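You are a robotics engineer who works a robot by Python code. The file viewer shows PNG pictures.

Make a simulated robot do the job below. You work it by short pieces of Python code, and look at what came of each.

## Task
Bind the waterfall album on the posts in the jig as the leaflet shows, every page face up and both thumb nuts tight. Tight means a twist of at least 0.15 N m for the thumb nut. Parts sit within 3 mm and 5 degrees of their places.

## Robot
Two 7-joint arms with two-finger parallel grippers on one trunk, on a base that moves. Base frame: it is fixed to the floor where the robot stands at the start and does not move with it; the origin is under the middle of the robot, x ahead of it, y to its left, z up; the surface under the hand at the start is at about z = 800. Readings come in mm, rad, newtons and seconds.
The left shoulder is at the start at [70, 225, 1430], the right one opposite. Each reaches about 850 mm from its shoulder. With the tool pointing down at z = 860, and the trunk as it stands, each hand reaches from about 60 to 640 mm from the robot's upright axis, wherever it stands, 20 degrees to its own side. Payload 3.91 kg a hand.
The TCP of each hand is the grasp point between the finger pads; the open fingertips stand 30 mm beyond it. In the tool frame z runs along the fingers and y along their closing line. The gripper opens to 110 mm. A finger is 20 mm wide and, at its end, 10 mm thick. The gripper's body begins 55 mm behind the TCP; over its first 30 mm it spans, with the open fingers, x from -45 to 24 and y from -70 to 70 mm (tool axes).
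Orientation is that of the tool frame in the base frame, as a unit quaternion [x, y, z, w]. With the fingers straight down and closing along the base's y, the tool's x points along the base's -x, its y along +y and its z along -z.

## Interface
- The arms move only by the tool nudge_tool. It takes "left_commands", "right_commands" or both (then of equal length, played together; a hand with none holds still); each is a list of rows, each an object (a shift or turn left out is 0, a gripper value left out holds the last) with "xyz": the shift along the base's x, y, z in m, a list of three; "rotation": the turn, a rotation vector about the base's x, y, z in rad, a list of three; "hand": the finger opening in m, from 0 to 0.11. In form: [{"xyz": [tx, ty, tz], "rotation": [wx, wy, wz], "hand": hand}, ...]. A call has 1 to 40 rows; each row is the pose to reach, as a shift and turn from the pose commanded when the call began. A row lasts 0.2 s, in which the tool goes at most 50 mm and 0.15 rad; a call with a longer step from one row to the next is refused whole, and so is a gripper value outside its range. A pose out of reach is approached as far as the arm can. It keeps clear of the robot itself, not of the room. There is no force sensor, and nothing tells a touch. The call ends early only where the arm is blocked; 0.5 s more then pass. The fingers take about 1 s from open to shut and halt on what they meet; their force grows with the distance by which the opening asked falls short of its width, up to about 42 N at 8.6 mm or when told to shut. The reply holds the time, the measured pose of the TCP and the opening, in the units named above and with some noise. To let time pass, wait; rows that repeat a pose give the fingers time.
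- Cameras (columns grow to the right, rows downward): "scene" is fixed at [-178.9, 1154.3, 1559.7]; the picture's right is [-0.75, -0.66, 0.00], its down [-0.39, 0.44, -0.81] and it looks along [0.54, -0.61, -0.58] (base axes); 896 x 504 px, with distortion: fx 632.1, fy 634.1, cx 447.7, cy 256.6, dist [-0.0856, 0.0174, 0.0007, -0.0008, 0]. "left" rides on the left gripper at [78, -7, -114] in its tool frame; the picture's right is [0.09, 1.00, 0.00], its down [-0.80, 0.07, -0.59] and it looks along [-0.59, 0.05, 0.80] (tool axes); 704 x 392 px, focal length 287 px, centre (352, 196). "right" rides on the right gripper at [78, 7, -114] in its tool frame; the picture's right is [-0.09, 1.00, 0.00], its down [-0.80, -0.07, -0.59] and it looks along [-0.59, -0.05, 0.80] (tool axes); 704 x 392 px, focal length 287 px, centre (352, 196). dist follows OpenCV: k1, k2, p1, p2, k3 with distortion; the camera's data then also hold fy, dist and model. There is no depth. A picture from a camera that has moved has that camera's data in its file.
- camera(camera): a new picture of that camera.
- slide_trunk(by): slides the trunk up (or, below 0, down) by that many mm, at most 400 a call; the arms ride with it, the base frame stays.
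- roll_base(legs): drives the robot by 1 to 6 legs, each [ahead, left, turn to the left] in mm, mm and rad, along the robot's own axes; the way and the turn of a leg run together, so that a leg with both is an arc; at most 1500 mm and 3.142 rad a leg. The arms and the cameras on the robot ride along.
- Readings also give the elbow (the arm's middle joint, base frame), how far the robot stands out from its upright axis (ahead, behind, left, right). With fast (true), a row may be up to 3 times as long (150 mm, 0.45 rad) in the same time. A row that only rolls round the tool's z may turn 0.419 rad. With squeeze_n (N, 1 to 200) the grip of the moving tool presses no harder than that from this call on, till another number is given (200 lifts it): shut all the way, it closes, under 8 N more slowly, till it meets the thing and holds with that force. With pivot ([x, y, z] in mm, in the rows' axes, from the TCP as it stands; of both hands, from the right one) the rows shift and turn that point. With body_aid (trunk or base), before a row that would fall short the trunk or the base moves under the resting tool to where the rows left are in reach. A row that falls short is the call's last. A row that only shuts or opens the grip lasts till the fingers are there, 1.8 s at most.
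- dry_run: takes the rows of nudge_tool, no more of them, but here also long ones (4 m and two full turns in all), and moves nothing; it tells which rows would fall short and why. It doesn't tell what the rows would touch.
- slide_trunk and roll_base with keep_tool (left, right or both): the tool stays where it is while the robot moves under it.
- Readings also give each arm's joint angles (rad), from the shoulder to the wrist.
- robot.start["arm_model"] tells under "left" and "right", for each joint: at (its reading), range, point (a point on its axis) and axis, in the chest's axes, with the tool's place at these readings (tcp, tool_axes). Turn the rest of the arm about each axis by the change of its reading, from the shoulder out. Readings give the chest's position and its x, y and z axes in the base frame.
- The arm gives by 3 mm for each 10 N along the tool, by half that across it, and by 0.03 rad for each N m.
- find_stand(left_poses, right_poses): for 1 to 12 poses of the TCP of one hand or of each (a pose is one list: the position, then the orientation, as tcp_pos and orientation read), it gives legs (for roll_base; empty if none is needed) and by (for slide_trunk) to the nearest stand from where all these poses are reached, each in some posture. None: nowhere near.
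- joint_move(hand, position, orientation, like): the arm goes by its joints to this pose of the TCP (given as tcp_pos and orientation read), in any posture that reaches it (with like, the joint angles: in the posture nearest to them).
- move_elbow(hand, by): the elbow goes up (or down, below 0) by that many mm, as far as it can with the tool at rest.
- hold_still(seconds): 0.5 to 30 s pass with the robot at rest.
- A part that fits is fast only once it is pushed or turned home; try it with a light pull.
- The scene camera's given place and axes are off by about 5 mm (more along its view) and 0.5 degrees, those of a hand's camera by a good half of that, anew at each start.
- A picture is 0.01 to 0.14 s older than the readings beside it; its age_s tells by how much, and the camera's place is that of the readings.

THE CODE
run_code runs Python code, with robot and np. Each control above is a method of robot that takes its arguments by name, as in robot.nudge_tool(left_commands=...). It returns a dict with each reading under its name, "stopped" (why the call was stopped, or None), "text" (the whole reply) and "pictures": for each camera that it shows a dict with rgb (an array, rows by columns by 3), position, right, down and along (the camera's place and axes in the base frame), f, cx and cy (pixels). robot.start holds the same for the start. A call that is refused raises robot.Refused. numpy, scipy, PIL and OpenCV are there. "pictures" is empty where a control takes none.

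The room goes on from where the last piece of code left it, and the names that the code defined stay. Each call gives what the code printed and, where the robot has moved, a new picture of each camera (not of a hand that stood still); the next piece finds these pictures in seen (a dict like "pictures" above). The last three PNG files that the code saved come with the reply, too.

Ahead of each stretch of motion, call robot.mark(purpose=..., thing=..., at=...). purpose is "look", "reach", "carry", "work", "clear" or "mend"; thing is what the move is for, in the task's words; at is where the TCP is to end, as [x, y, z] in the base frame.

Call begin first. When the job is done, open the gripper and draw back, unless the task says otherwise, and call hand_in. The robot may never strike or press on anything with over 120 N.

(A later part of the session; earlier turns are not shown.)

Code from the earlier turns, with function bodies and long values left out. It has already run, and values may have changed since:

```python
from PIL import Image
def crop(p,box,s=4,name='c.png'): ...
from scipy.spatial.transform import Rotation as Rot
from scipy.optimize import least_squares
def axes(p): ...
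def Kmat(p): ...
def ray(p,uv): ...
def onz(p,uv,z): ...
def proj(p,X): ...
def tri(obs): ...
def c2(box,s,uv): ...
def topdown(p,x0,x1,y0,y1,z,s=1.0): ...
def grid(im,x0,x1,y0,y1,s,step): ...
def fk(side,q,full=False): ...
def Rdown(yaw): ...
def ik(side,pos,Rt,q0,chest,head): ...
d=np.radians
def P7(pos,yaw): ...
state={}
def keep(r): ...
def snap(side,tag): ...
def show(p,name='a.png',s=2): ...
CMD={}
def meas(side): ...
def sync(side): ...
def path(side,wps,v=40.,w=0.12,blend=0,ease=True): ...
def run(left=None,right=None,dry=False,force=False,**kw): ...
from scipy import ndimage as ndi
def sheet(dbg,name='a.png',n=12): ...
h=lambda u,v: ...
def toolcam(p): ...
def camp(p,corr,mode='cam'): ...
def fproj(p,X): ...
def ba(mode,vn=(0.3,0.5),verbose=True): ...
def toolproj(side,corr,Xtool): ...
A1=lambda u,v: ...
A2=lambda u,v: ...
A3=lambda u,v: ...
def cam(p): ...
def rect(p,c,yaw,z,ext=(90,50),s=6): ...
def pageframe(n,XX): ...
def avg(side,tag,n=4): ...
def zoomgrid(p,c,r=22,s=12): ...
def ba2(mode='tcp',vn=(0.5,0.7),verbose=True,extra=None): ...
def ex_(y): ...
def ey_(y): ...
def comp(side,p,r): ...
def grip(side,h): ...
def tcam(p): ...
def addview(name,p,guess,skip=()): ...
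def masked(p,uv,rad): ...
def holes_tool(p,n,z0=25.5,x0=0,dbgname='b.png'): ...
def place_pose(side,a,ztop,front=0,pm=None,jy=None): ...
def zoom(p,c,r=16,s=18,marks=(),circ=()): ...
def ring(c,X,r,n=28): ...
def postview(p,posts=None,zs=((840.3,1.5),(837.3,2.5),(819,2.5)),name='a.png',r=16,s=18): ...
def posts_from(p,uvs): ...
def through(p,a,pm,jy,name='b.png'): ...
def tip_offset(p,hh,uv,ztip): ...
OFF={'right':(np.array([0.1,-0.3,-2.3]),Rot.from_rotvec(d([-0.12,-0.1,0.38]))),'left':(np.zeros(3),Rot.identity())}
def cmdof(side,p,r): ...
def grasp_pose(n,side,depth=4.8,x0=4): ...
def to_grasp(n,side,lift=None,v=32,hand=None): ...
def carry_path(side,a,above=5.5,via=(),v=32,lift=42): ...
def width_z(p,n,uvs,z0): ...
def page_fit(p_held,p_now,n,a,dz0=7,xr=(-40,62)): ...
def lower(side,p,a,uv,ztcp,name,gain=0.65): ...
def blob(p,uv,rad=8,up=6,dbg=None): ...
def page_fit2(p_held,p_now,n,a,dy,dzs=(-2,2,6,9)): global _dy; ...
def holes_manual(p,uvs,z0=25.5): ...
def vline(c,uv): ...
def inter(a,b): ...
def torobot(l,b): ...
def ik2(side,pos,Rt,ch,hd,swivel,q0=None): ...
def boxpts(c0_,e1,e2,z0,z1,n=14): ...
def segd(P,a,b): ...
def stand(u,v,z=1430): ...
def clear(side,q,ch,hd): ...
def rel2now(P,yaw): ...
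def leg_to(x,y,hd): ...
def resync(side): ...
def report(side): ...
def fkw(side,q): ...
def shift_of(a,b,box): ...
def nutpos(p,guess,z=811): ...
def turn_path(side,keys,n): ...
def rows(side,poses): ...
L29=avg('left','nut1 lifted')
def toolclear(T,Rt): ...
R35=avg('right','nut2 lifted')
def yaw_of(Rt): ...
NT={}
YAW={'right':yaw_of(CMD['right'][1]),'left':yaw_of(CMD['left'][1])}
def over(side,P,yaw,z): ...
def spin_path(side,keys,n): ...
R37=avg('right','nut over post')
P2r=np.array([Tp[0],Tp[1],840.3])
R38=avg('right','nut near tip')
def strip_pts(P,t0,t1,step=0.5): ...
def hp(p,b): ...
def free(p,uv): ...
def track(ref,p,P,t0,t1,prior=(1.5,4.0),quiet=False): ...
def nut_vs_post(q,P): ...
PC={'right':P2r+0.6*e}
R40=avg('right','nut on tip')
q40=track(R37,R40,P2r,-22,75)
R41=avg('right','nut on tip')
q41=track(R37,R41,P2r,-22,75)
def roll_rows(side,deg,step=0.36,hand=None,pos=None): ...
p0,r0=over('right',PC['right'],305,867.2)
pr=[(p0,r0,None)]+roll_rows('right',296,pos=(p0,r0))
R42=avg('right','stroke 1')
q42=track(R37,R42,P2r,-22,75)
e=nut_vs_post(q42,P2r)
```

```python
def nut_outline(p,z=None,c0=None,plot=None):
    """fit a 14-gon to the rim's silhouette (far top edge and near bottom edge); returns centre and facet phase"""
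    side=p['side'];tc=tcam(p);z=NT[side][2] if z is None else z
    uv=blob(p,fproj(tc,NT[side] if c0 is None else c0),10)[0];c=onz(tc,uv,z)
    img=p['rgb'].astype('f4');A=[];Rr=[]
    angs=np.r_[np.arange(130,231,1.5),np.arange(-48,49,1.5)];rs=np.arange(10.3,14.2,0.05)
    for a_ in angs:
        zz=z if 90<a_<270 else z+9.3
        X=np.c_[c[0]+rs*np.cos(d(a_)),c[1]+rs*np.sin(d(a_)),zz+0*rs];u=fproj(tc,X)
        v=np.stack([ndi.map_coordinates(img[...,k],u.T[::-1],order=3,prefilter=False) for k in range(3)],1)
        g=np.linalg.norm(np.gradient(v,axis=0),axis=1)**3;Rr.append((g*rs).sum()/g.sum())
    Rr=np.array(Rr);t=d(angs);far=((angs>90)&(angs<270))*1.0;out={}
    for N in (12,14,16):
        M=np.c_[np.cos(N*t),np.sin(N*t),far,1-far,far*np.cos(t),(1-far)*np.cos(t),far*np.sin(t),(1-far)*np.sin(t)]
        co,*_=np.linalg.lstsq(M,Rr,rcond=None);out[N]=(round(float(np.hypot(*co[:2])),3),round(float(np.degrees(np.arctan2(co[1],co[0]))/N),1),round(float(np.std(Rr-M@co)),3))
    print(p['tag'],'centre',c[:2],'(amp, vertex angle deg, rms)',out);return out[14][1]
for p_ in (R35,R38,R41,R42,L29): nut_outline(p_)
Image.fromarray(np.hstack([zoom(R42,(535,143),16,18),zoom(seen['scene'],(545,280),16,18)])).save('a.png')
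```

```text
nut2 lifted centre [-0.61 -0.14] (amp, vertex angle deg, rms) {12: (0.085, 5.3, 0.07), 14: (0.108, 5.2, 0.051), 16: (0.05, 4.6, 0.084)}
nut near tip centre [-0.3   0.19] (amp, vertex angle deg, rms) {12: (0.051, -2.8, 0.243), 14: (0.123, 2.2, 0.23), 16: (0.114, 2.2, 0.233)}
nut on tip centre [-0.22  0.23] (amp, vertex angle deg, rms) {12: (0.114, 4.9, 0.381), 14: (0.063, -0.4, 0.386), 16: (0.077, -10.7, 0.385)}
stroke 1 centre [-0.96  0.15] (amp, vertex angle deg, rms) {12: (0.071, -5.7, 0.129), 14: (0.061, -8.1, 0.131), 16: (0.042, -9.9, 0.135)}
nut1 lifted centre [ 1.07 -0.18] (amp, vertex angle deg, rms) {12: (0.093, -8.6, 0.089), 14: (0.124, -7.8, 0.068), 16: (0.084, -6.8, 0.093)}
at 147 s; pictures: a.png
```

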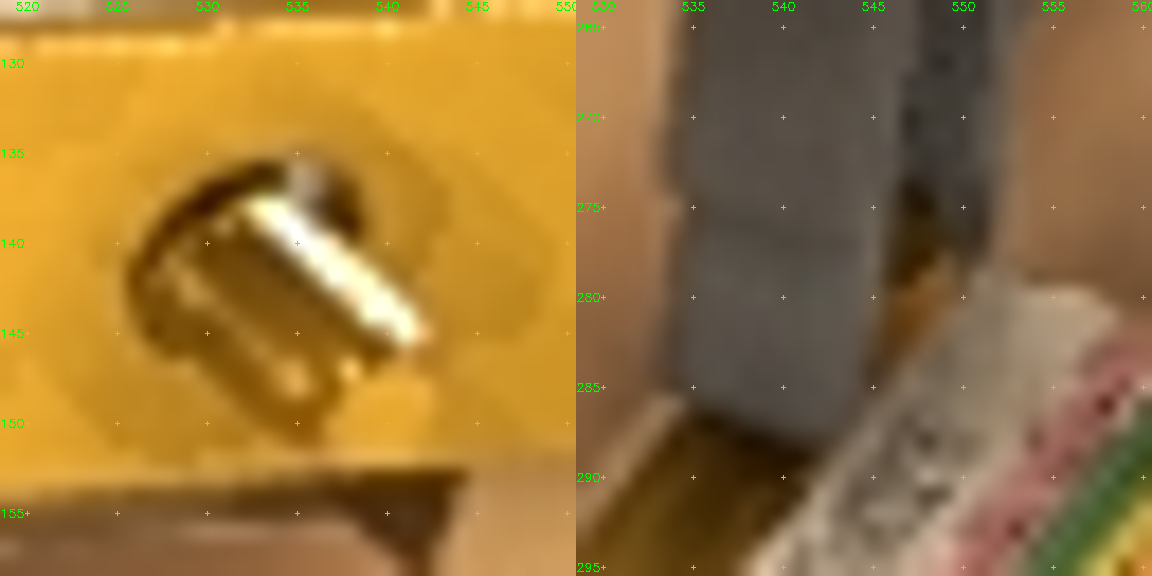

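```python
robot.mark(purpose='work',thing='second thumb nut',at=[*map(float,P2r[:2]),867])
r=run(right=grip('right',0)+roll_rows('right',35,step=0.2,hand=0),squeeze_n=28);YAW['right']-=35
R43=avg('right','stroke 1b');Image.fromarray(np.hstack([zoom(R42,(355,163),30,10),zoom(R43,(355,163),30,10)])).save('b.png')
nut_outline(R42);nut_outline(R43)
q43=track(R37,R43,P2r,-22,75);e=nut_vs_post(q43,P2r);track(q42,R43,P2r,-22,120);
```

```text
NOTE ["right joints allow a turn about the tool's z of: [2.618, -6.283]"]
right at [286.7 339.3 867.7] err [-1.79  1.17 -0.8 ] rot err deg [-0.14  0.34  0.42] open 22.3 q [ 0.16  0.18 -0.62  1.38 -0.98 -1.28  2.18]
stroke 1 centre [-0.96  0.15] (amp, vertex angle deg, rms) {12: (0.071, -5.7, 0.129), 14: (0.061, -8.1, 0.131), 16: (0.042, -9.9, 0.135)}
stroke 1b centre [-1.41  0.05] (amp, vertex angle deg, rms) {12: (0.056, 0.2, 0.165), 14: (0.089, -12.4, 0.158), 16: (0.109, -10.5, 0.152)}
true tcp [286.87 339.93 865.96] vs readings [ 0.17  0.63 -1.74] mrad [-0.8  -1.36 12.84] n 10662 rms 0.3
nut foot - post [-0.7   0.28] z of tool+34 832.36
true tcp [286.92 339.98 866.06] vs readings [ 0.22  0.68 -1.64] mrad [-2.95  0.59 11.51] n 11920 rms 0.22
at 149 s; pictures: scene, right, b.png
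```

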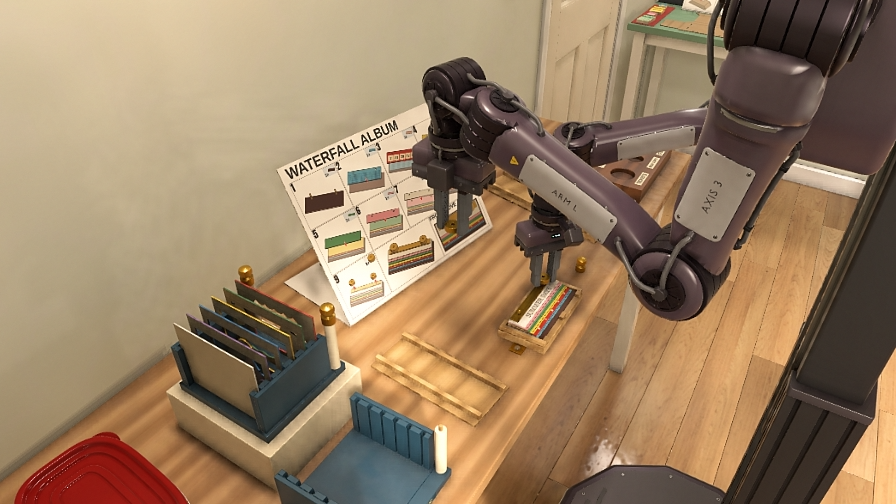

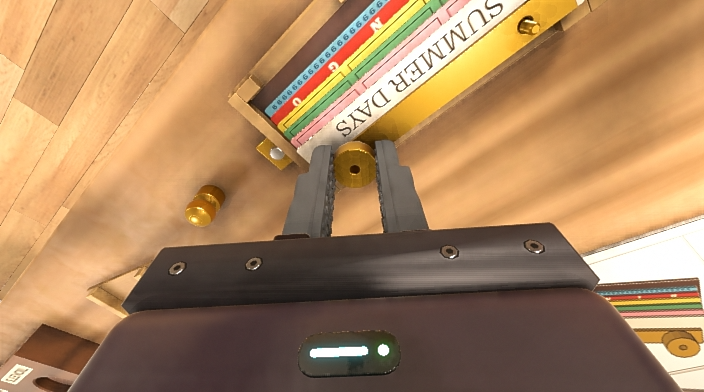

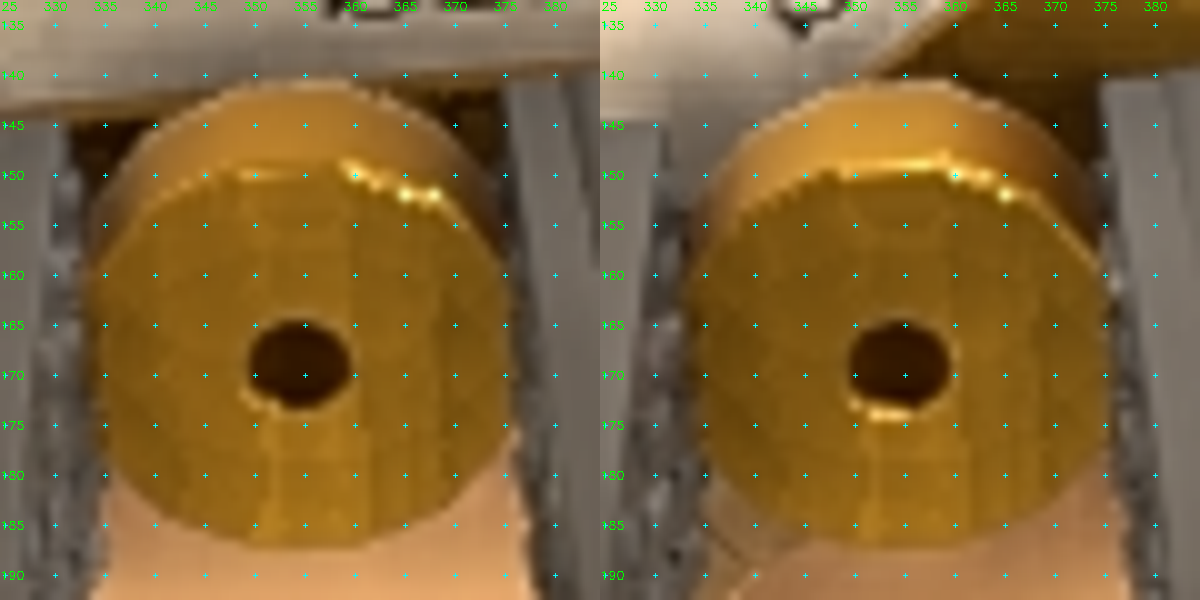

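```python
p0,r0=CMD['right'];p0=p0+[0,0,-0.6]
pr=[(p0,r0,0)]+roll_rows('right',135,step=0.3,hand=0,pos=(p0,r0))
robot.mark(purpose='work',thing='second thumb nut',at=[*map(float,P2r[:2]),866.5])
r=run(right=pr,squeeze_n=16);YAW['right']-=135
R44=avg('right','stroke 1c');Image.fromarray(np.hstack([zoom(R43,(355,163),30,10),zoom(R44,(355,163),30,10)])).save('b.png')
nut_outline(R44);show(R44)
```

```text
NOTE ["right joints allow a turn about the tool's z of: [0.0, -6.283]"]
right at [287.  339.1 867.3] err [-1.49  0.97 -0.6 ] rot err deg [ 0.1  -0.01  0.53] open 22.7 q [-0.09 -0.14 -0.51  1.42  0.8  -1.34  2.69]
stroke 1c centre [-1.34  0.31] (amp, vertex angle deg, rms) {12: (0.064, -3.2, 0.278), 14: (0.063, 9.8, 0.278), 16: (0.112, 10.6, 0.271)}
at 151 s; pictures: scene, right, b.png, a.png
```

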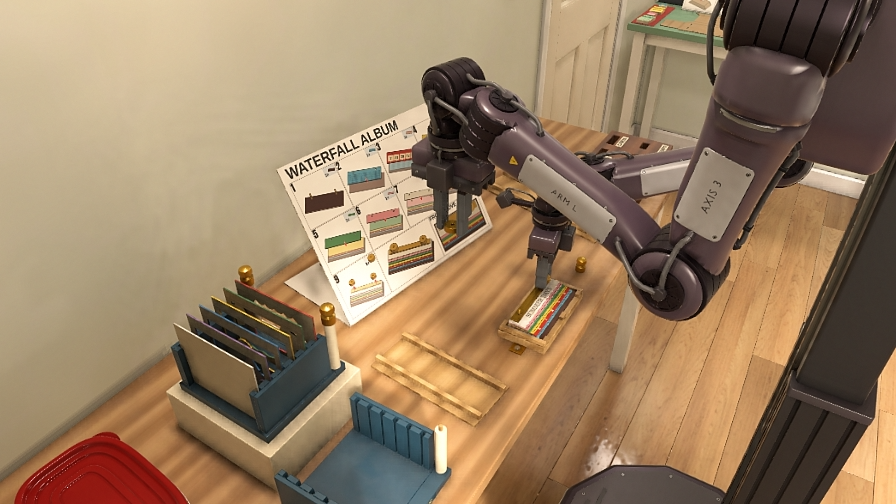

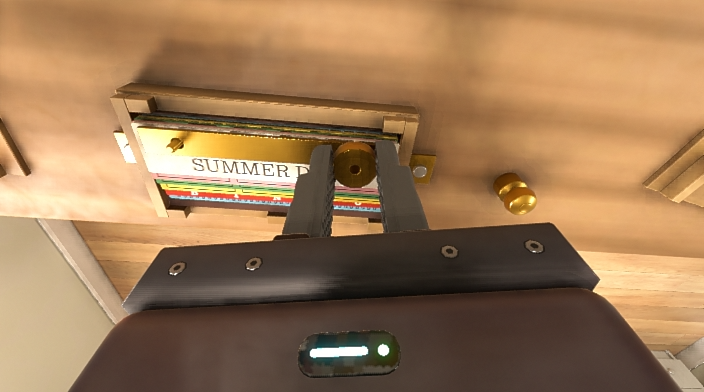

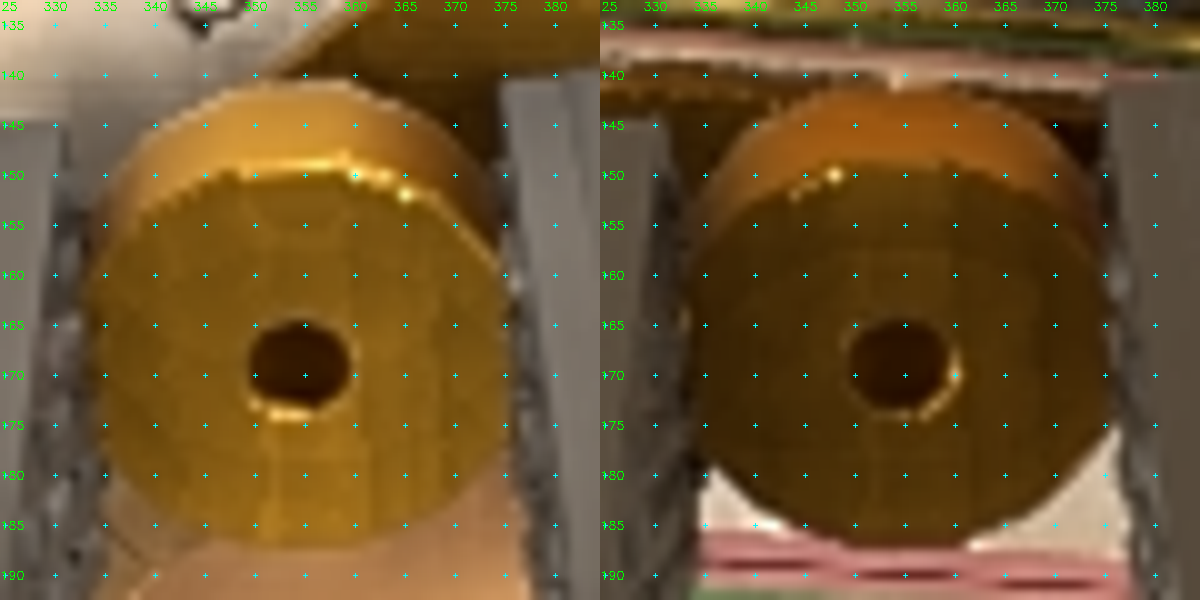

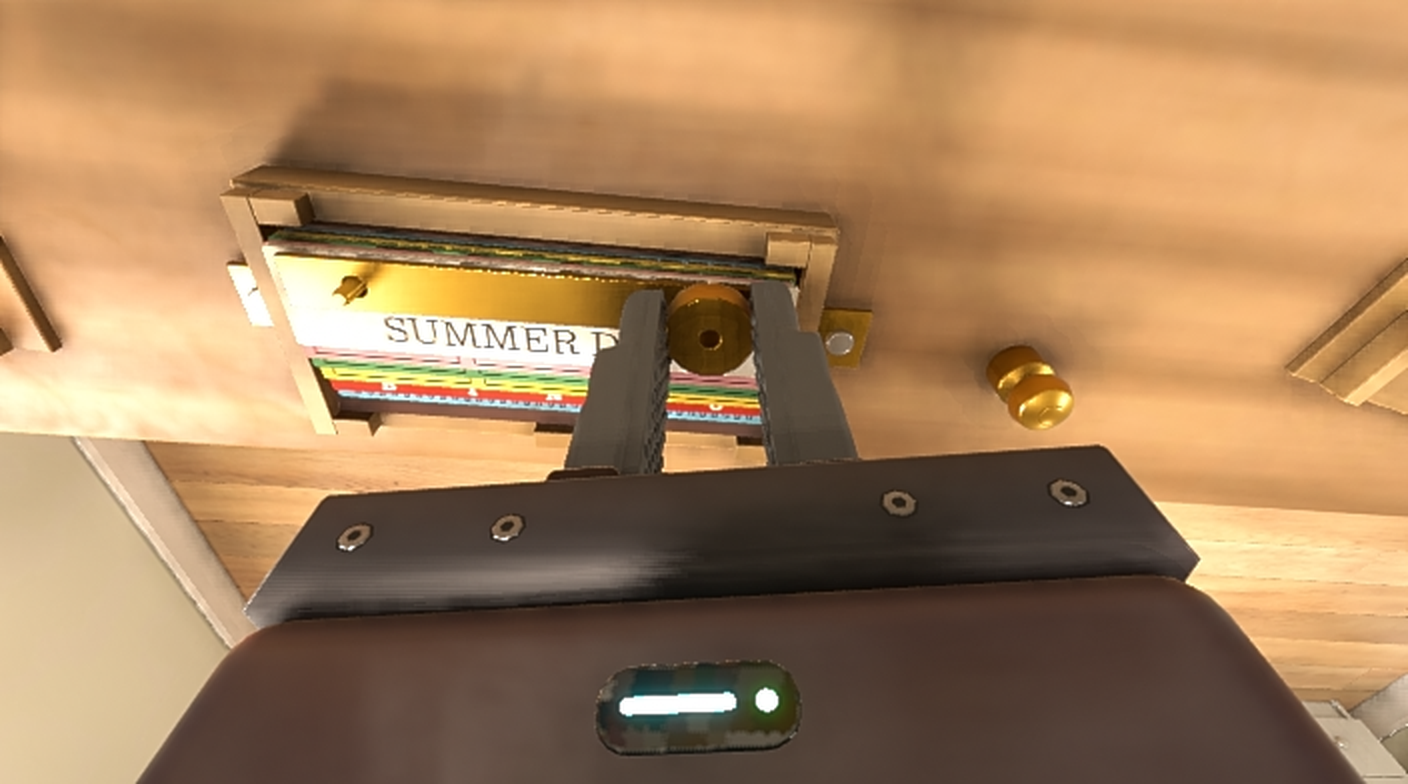

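```python
Image.fromarray(np.hstack([zoom(R42,(535,143),14,15),zoom(R43,(528,27),14,15),zoom(R44,(174,146),14,15)])).save('a.png')
```

```text
at 151 s; pictures: a.png
```

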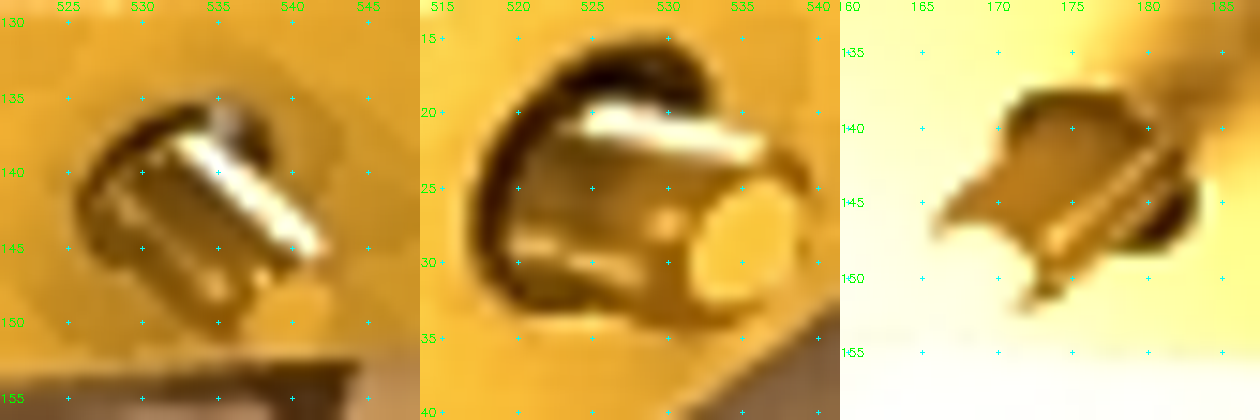

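```python
print(CMD, YAW, OFF, PC, NT)
from PIL import Image
r=robot.camera(camera='right'); Image.fromarray(r['pictures']['right']['rgb']).resize((1408,784),Image.LANCZOS).save('r.png')
s=robot.camera(camera='scene'); Image.fromarray(s['pictures']['scene']['rgb']).save('s.png')
print(r['text'])
```

```text
{'left': (array([ 326.7,  554.1, 1075.2]), Rotation.from_matrix(array([[ 0.17, -0.98,  0.  ],
                            [-0.98, -0.17,  0.  ],
                            [-0.  , -0.  , -1.  ]]))), 'right': (array([288.49, 338.13, 867.9 ]), Rotation.from_matrix(array([[ 0.95,  0.32,  0.  ],
                            [ 0.32, -0.95,  0.  ],
                            [ 0.  ,  0.  , -1.  ]])))} {'right': -161, 'left': np.float64(99.97659018367945)} {'right': (array([-0.1,  0.4, -1.3]), Rotation.from_matrix(array([[ 1.  , -0.01,  0.  ],
                            [ 0.01,  1.  ,  0.  ],
                            [-0.  , -0.  ,  1.  ]]))), 'left': (array([-0.1, -0.4, -1. ]), Rotation.from_matrix(array([[ 1.,  0.,  0.],
                            [-0.,  1., -0.],
                            [-0., -0.,  1.]])))} {'right': array([288.44, 338.45, 840.3 ])} {'right': array([-0.09, -0.  , 19.6 ]), 'left': array([ 1.27, -0.12, 20.4 ])}
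taken
at 151 s; pictures: r.png, s.png
```

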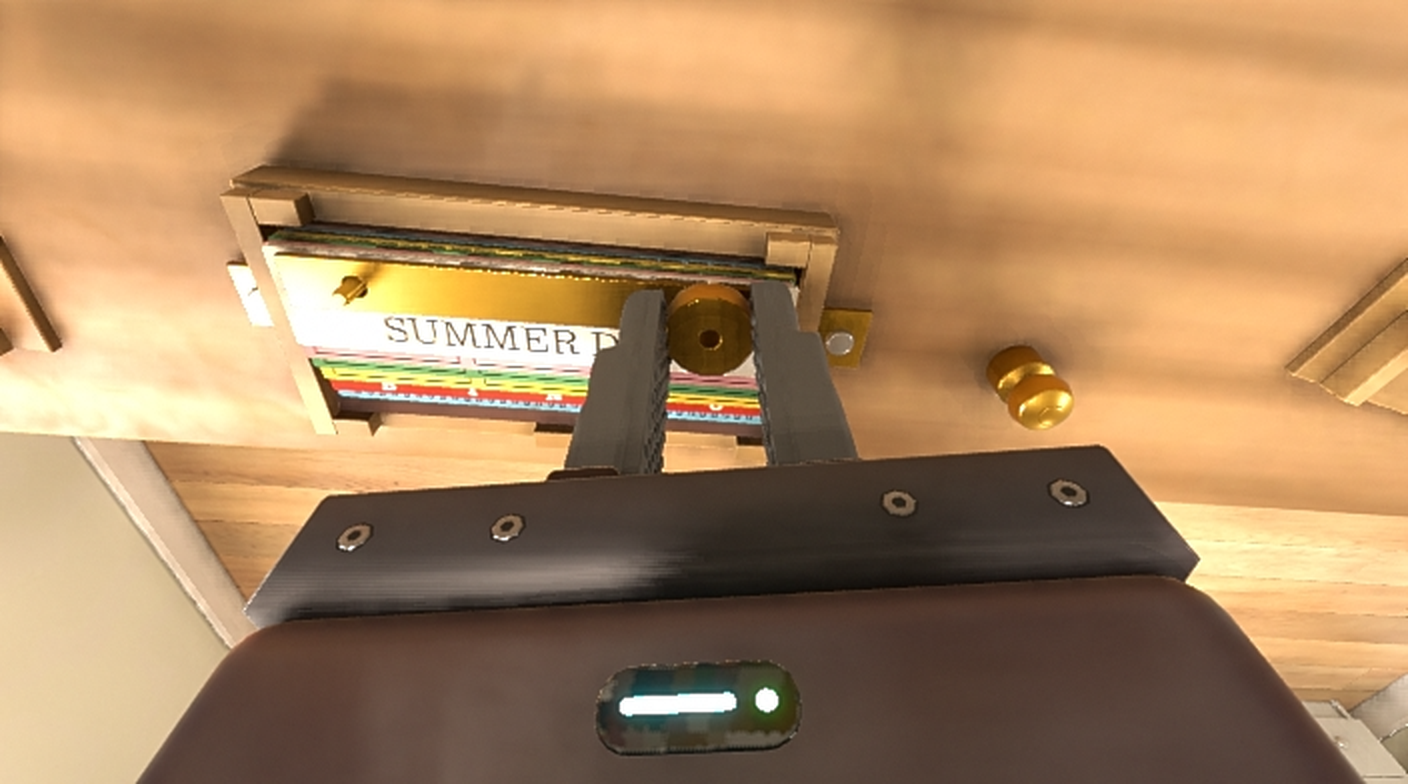

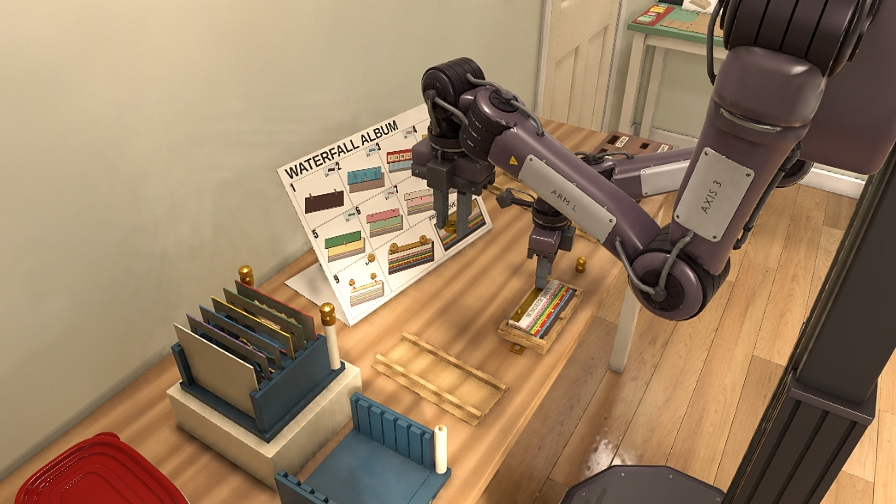

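```python
p0=CMD['right'][0]
robot.mark(purpose='work',thing='thumb nut on the right post',at=[287.6,339.3,866.6])
rws=grip('right',34)+roll_rows('right',-460,step=0.38,hand=34)
print(len(rws))
r=run(right=rws)
YAW['right']+=460
print(YAW,state['right_tcp_pos'],state['right_joint angles'])
report('right')
R45=avg('right','R45')
Image.fromarray(R45['rgb']).resize((1408,784),Image.LANCZOS).save('r.png')
q45=track(R37,R45,P2r,-22,75)
```

```text
24
Traceback (most recent call last):
  File "code107", line 5, in <module>
    r=run(right=rws)
  File "code16", line 10, in run
    t=robot.dry_run(**{k+'_commands':rows(k,v) for k,v in pl.items()})['text']
      ~~~~~~~~~~~~~^^^^^^^^^^^^^^^^^^^^^^^^^^^^^^^^^^^^^^^^^^^^^^^^^^^
Refused: 7.116137295512685 is not a number from -6.98132 to 6.98132
at 151 s; pictures: none, as the robot has not moved
```

```python
robot.mark(purpose='work',thing='thumb nut on the right post',at=[287.6,339.3,866.6])
R44b=avg('right','R44b')
rws=grip('right',34)+roll_rows('right',-360,step=0.38,hand=34)
print(len(rws))
r=run(right=rws)
YAW['right']+=360
print(YAW,state['right_tcp_pos'],state['right_joint angles'])
report('right')
R45=avg('right','R45')
a=Image.fromarray(R44b['rgb']).crop((110,70,470,230)).resize((1440,640),Image.LANCZOS)
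b=Image.fromarray(R45['rgb']).crop((110,70,470,230)).resize((1440,640),Image.LANCZOS)
Image.fromarray(np.vstack([np.array(a),np.array(b)])).save('a.png')
q44=track(R37,R44b,P2r,-22,75)
q45=track(R37,R45,P2r,-22,75)
q45b=track(R44b,R45,P2r,-22,75)
```

```text
19
NOTE ["right joints allow a turn about the tool's z of: [6.109, -2.793]"]
right at [288.5 338.4 866.6] err [ 0.01  0.27 -1.3 ] rot err deg [ 0.23 -0.1   0.41] open 33.3 q [ 0.67  0.35 -1.36  1.34 -1.13 -0.76 -1.03]
{'right': 199, 'left': np.float64(99.97659018367945)} [288.5, 338.4, 866.6] [0.672, 0.354, -1.363, 1.34, -1.133, -0.756, -1.026]
right clearance fore/link/wrist/body/fingers/cam [263. 253. 229. 212. 196. 184.] elbow [209.5, 62.3, 1213.3]
true tcp [288.09 338.9  867.02] vs readings [ 1.09 -0.2  -0.28] mrad [0.04 0.07 1.  ] n 1328 rms 0.49
true tcp [288.77 338.01 866.63] vs readings [ 0.27 -0.39  0.03] mrad [-0.08  0.08  0.14] n 753 rms 0.47
true tcp [287.84 338.24 866.97] vs readings [-0.66 -0.16  0.37] mrad [-0.05  0.22 -0.09] n 1319 rms 0.27
at 156 s; pictures: scene, right, a.png
```

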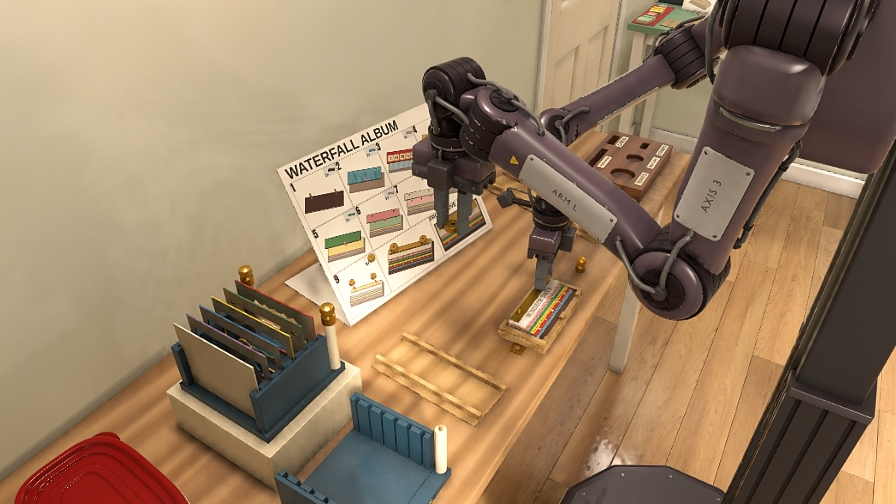

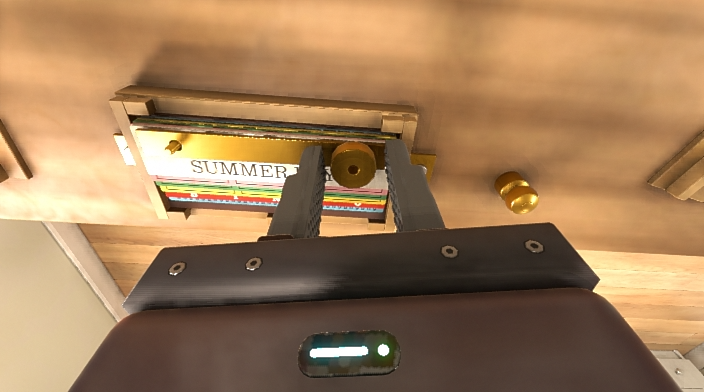

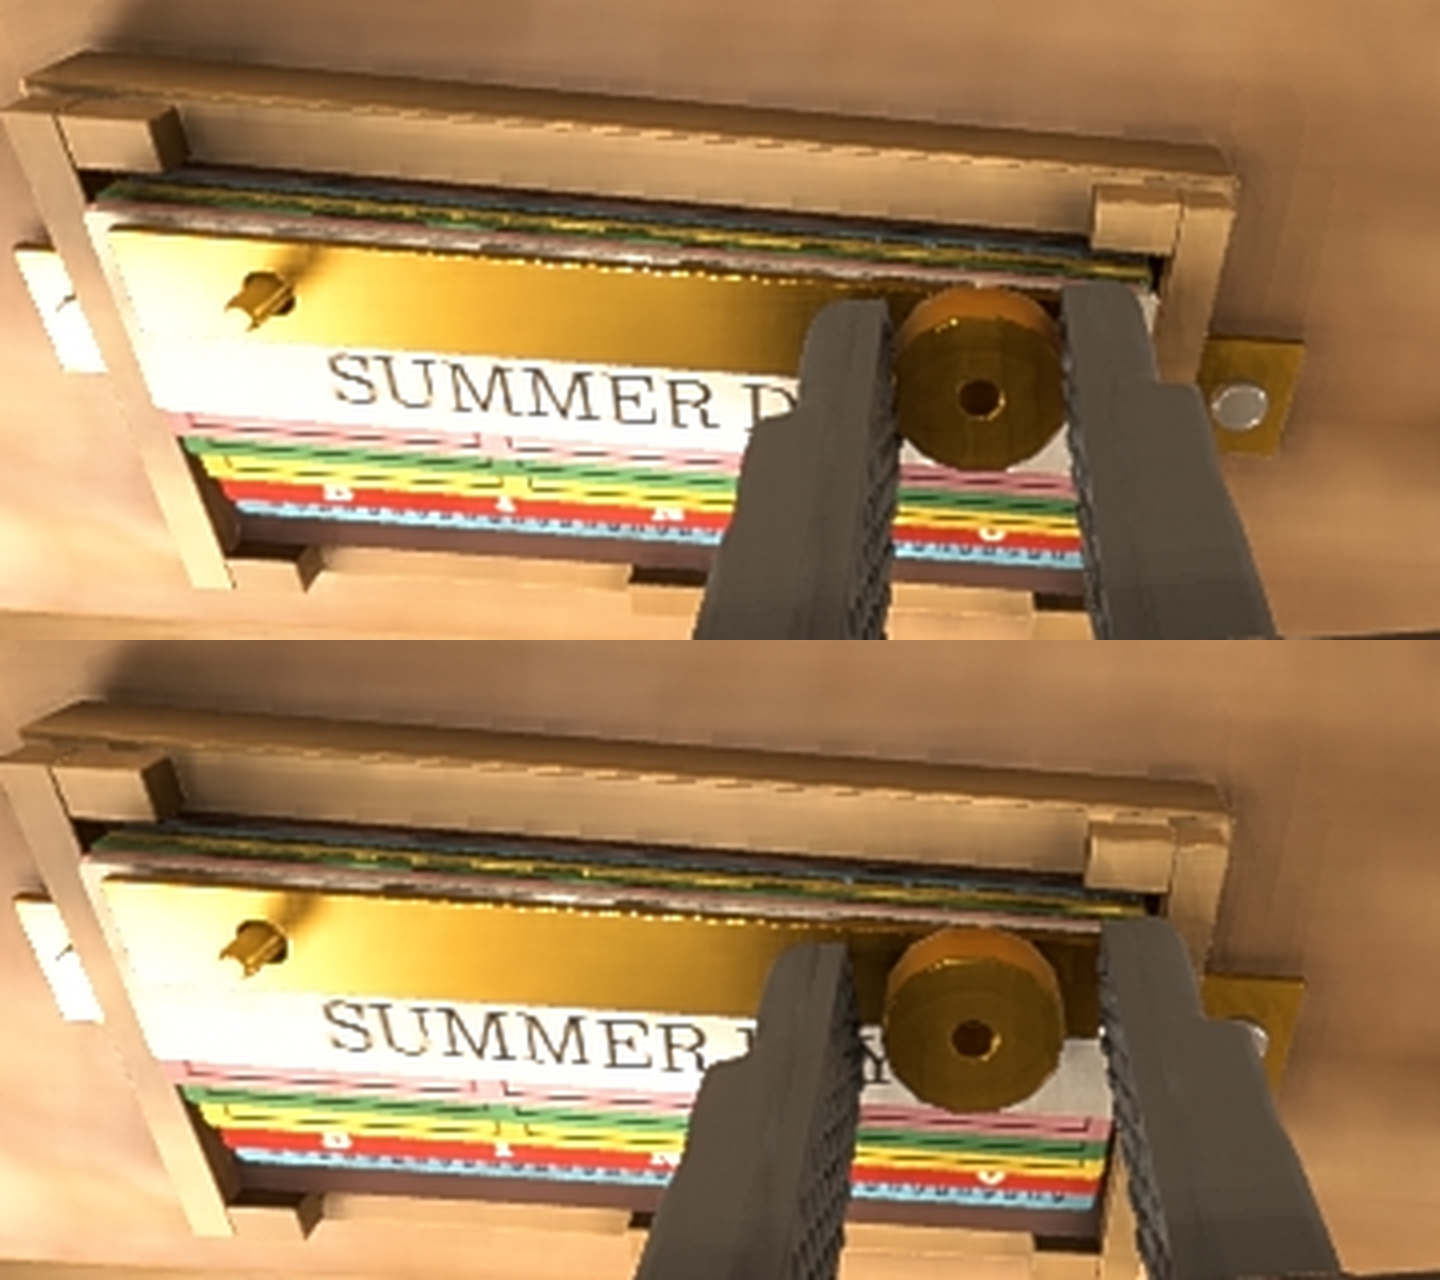

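```python
robot.mark(purpose='work',thing='thumb nut on the right post',at=[287.6,339.3,865.8])
p0,r0=CMD['right'];p1=p0+[0,0,-0.8]
rws=[(p1,r0,None)]+[(p1,r0,0)]+roll_rows('right',360,step=0.36,pos=(p1,r0))
rws=[(p1,r0,0)]+[(p1,r0,0)]*3+roll_rows('right',360,step=0.36,pos=(p1,r0))
print(len(rws))
# close first so that the opening at the grip is known
r=run(right=[(p1,r0,0),(p1,r0,0)],squeeze_n=16)
print(state['right_opening'] if 'right_opening' in state else [k for k in state])
R46=avg('right','R46')
r=run(right=roll_rows('right',360,step=0.36))
YAW['right']-=360
R47=avg('right','R47')
a=Image.fromarray(R46['rgb']).crop((110,70,470,230)).resize((1440,640),Image.LANCZOS)
b=Image.fromarray(R47['rgb']).crop((110,70,470,230)).resize((1440,640),Image.LANCZOS)
Image.fromarray(np.vstack([np.array(a),np.array(b)])).save('a.png')
q46=track(R44b,R46,P2r,-22,75)
q47=track(R44b,R47,P2r,-22,75)
```

```text
23
NOTE ["right joints allow a turn about the tool's z of: [6.109, -2.793]"]
right at [287.9 339.9 866.5] err [-0.59  1.77 -0.6 ] rot err deg [0.44 0.05 0.64] open 22.7 q [ 0.67  0.35 -1.36  1.33 -1.13 -0.75 -1.03]
22.7
NOTE ["right joints allow a turn about the tool's z of: [0.0, -6.283]"]
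right at [287.2 339.6 866. ] err [-1.29  1.47 -1.1 ] rot err deg [0.21 0.01 0.3 ] open 22.7 q [-0.09 -0.15 -0.5   1.41  0.8  -1.33  2.69]
true tcp [287.31 339.16 866.31] vs readings [-0.59 -0.74 -0.19] mrad [-0.3  -0.16 -1.39] n 2076 rms 0.16
true tcp [286.83 338.97 865.78] vs readings [-0.37 -0.63 -0.22] mrad [-0.48 -0.76 -0.31] n 2130 rms 0.31
at 161 s; pictures: scene, right, a.png
```

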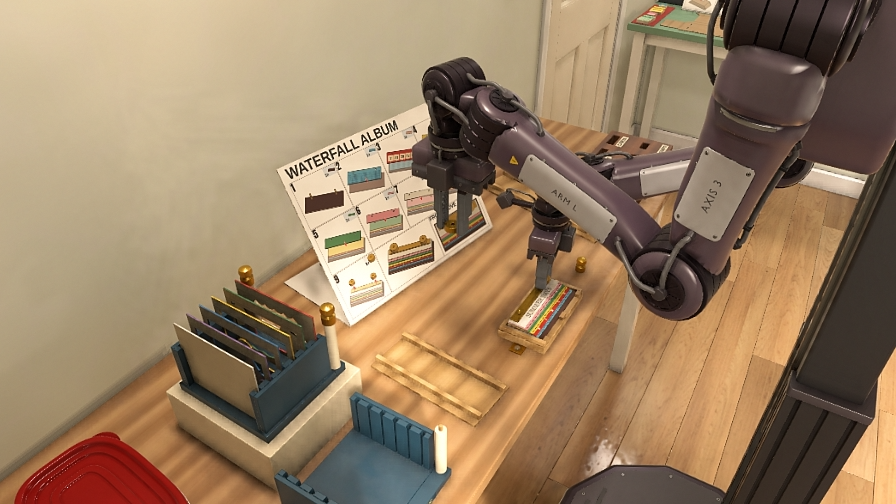

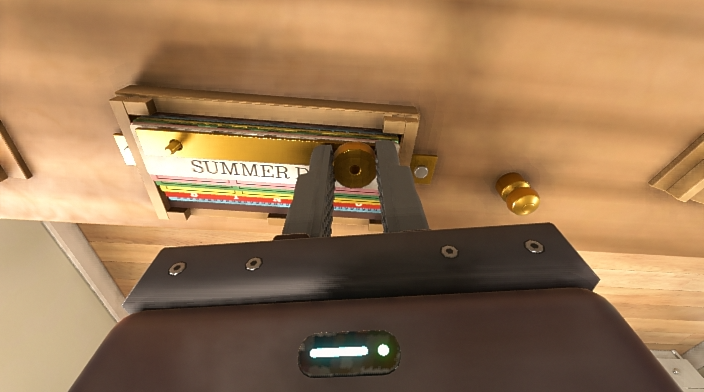

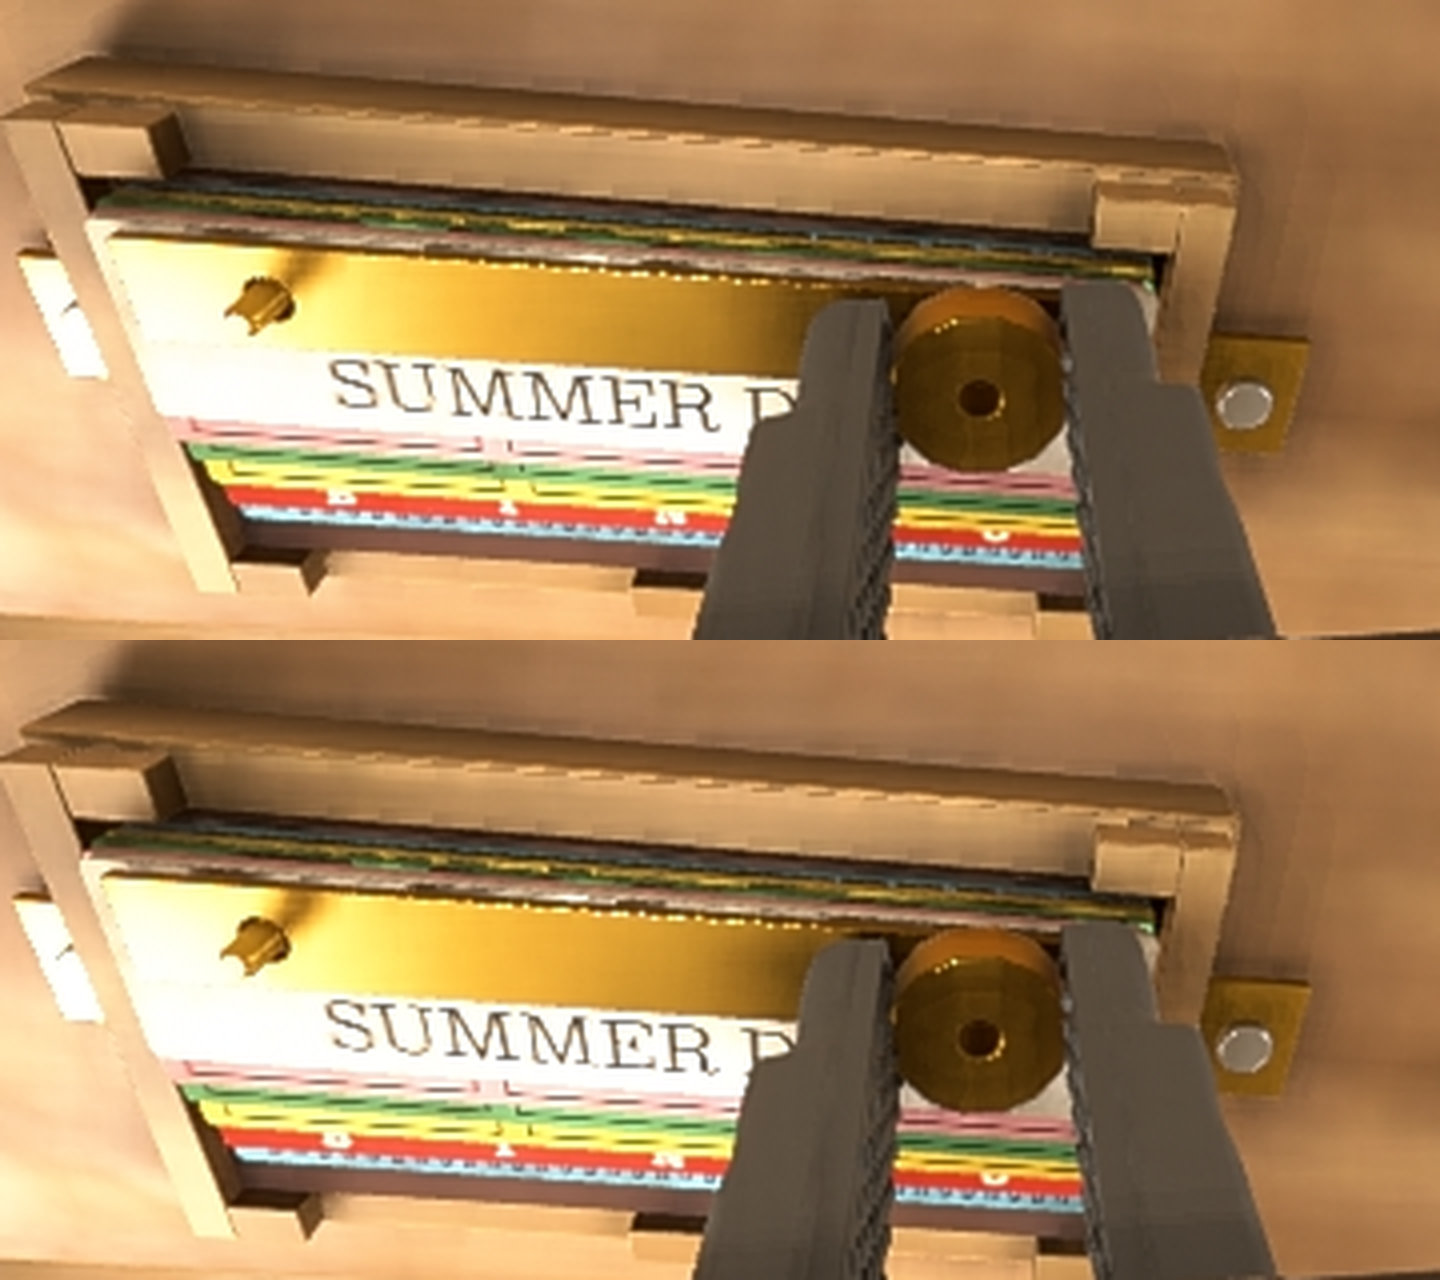

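```python
names=[n for n in sorted(globals()) if n[0]=='R' and n[1:3].isdigit() and isinstance(globals()[n],dict) and int(n[1:3])>=36]
def holepx(p,guess=(354.4,169),ref=None):
    # register the nut top against R46 by translation
    g0=ndi.gaussian_filter(R46['rgb'].astype('f4').sum(2),0.7);g1=ndi.gaussian_filter(p['rgb'].astype('f4').sum(2),0.7)
    yy,xx=np.mgrid[-8:9,-8:9];m=(xx**2+yy**2)<=64;u=354.6+xx[m];v=169.2+yy[m]
    a=ndi.map_coordinates(g0,[v,u],order=1);a=(a-a.mean())/a.std()
    def f(x):
        b=ndi.map_coordinates(g1,[v+x[1],u+x[0]],order=3);return (b-b.mean())/b.std()-a
    best=min((least_squares(f,[sx,sy]) for sx in(-2,0,2) for sy in(-3,0,3)),key=lambda s:s.cost)
    return np.array([354.6,169.2])+best.x,best.cost
def ray_axis(q,uv,P):
    c=cam(q);A=onz(c,uv,850.);B=onz(c,uv,840.);dd=(A-B)/10
    t=np.dot(np.array(P[:2])-B[:2],dd[:2])/np.dot(dd[:2],dd[:2]);X=B+dd*t
    return X[2],np.cross(dd[:2]/np.linalg.norm(dd[:2]),np.array(P[:2])-X[:2])
for n in names:
    p=globals()[n];yaw=np.degrees((Rot.from_quat(p['quat'])*Rdown(0).inv()).as_rotvec()[2])
    uv,c_=holepx(p)
    try:
        q=track(R37,p,P2r,-22,75,quiet=True)
        q2=track(R44b,p,P2r,-22,75,quiet=True)
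        print(n,'yaw %.0f'%yaw,'read z',p['tcp'][2].round(1),'hole',uv.round(2),round(c_,1),'| R37:',q['tcp'].round(2),np.round(ray_axis(q,uv,P2r),2),'| R44b:',q2['tcp'].round(2),np.round(ray_axis(q2,uv,P2r),2),p.get('open'))
    except Exception as e: print(n,e)
print(R47.keys())
```

```text
R36 yaw 100 read z 1068.1 hole [354.93 168.14] 37.4 | R37: [ 404.76  360.53 1067.56] [1059.11 -118.42] | R44b: [ 402.42  360.4  1067.72] [1060.97 -116.06] 23.5
R37 yaw -55 read z 909.8 hole [354.71 167.48] 54.2 | R37: [287.  340.8 909.8] [887.46   0.13] | R44b: [285.51 340.99 909.95] [886.01  -1.09] 23.5
R38 yaw -55 read z 878.0 hole [354.78 167.51] 48.4 | R37: [287.33 340.34 878.05] [856.65   0.41] | R44b: [285.51 340.37 878.12] [854.99  -1.16] 23.5
R39 yaw -55 read z 873.5 hole [354.81 167.49] 44.5 | R37: [286.92 340.13 872.79] [851.31  -0.04] | R44b: [285.06 340.22 873.4 ] [850.08  -1.61] 23.5
R40 yaw -55 read z 869.8 hole [354.82 167.51] 43.3 | R37: [287.16 339.65 870.06] [849.55  -0.05] | R44b: [285.27 339.64 870.04] [847.78  -1.66] 23.5
R41 yaw -55 read z 869.0 hole [354.8  167.36] 46.5 | R37: [287.32 339.94 868.17] [847.16   0.17] | R44b: [285.57 340.04 868.69] [845.89  -1.29] 23.5
R42 yaw 9 read z 867.8 hole [355.09 169.07] 29.8 | R37: [286.82 339.66 865.92] [846.52   0.47] | R44b: [282.99 338.22 868.64] [842.63  -0.65] 22.4
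R43 yaw -26 read z 867.7 hole [355.1 168.8] 34.9 | R37: [286.87 339.93 865.96] [846.16   0.31] | R44b: [283.5  339.35 869.64] [845.31  -1.88] 22.3
R44 yaw -161 read z 867.3 hole [354.54 168.84] 4.6 | R37: [288.08 338.9  867.  ] [848.03   0.76] | R44b: [286.99 339.11 867.28] [850.01   0.28] 22.7
R44b yaw -161 read z 867.3 hole [354.54 168.85] 4.6 | R37: [288.09 338.9  867.02] [848.05   0.77] | R44b: [287.  339.1 867.3] [850.02   0.29] 22.7
R45 yaw -161 read z 866.6 hole [353.06 169.12] 4.3 | R37: [288.77 338.01 866.63] [847.11   0.98] | R44b: [287.84 338.24 866.97] [848.88   0.52] 33.3
R46 yaw -161 read z 866.5 hole [354.61 169.19] 0.6 | R37: [288.58 338.9  866.26] [846.84   0.83] | R44b: [287.31 339.16 866.31] [848.83   0.25] 22.7
R47 yaw -161 read z 866.0 hole [354.54 169.12] 7.8 | R37: [288.06 338.72 865.67] [847.11   0.9 ] | R44b: [286.83 338.97 865.78] [849.1    0.36] 22.7
dict_keys(['position', 'right', 'down', 'along', 'f', 'cx', 'cy', 'age_s', 'rgb', 'tag', 'side', 'tcp', 'quat', 'open', 'q'])
at 161 s; pictures: none, as the robot has not moved
```

```python
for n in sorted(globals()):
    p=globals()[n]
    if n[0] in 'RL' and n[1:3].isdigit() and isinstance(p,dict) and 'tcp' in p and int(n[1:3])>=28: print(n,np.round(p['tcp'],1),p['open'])
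robot.mark(purpose='work',thing='thumb nut on the right post (light pull)',at=[287.6,339.3,869])
p0,r0=CMD['right']
r=run(right=[(p0+[0,0,2],r0,None),(p0+[0,0,3.5],r0,None)])
R48=avg('right','R48')
a=Image.fromarray(R47['rgb']).crop((110,70,470,230)).resize((1440,640),Image.LANCZOS)
b=Image.fromarray(R48['rgb']).crop((110,70,470,230)).resize((1440,640),Image.LANCZOS)
Image.fromarray(np.vstack([np.array(a),np.array(b)])).save('a.png')
q48=track(R44b,R48,P2r,-22,75);uv,c_=holepx(R48);print(uv,c_,ray_axis(q48,uv,P2r))
```

```text
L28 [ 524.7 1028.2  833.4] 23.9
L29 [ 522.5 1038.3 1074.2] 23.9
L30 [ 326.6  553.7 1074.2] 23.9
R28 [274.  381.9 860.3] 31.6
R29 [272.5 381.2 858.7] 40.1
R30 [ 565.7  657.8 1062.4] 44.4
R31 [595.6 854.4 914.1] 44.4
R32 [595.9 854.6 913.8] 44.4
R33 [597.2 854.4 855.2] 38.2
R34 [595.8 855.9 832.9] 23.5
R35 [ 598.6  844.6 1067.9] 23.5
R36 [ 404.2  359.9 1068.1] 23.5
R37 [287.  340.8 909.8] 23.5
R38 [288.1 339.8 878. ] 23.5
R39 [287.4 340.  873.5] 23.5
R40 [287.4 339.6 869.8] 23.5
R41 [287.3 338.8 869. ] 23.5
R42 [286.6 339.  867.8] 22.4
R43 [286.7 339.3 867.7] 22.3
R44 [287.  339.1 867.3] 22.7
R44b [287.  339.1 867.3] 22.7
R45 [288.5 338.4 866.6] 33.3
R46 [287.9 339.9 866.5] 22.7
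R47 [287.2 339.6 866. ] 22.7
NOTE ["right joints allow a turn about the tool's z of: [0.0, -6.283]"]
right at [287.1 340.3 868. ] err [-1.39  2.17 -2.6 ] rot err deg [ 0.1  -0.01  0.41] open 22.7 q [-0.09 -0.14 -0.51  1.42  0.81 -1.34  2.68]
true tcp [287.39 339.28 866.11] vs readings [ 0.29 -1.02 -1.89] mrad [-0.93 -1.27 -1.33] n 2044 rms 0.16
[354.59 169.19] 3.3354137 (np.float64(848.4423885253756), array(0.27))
at 162 s; pictures: scene, a.png
```

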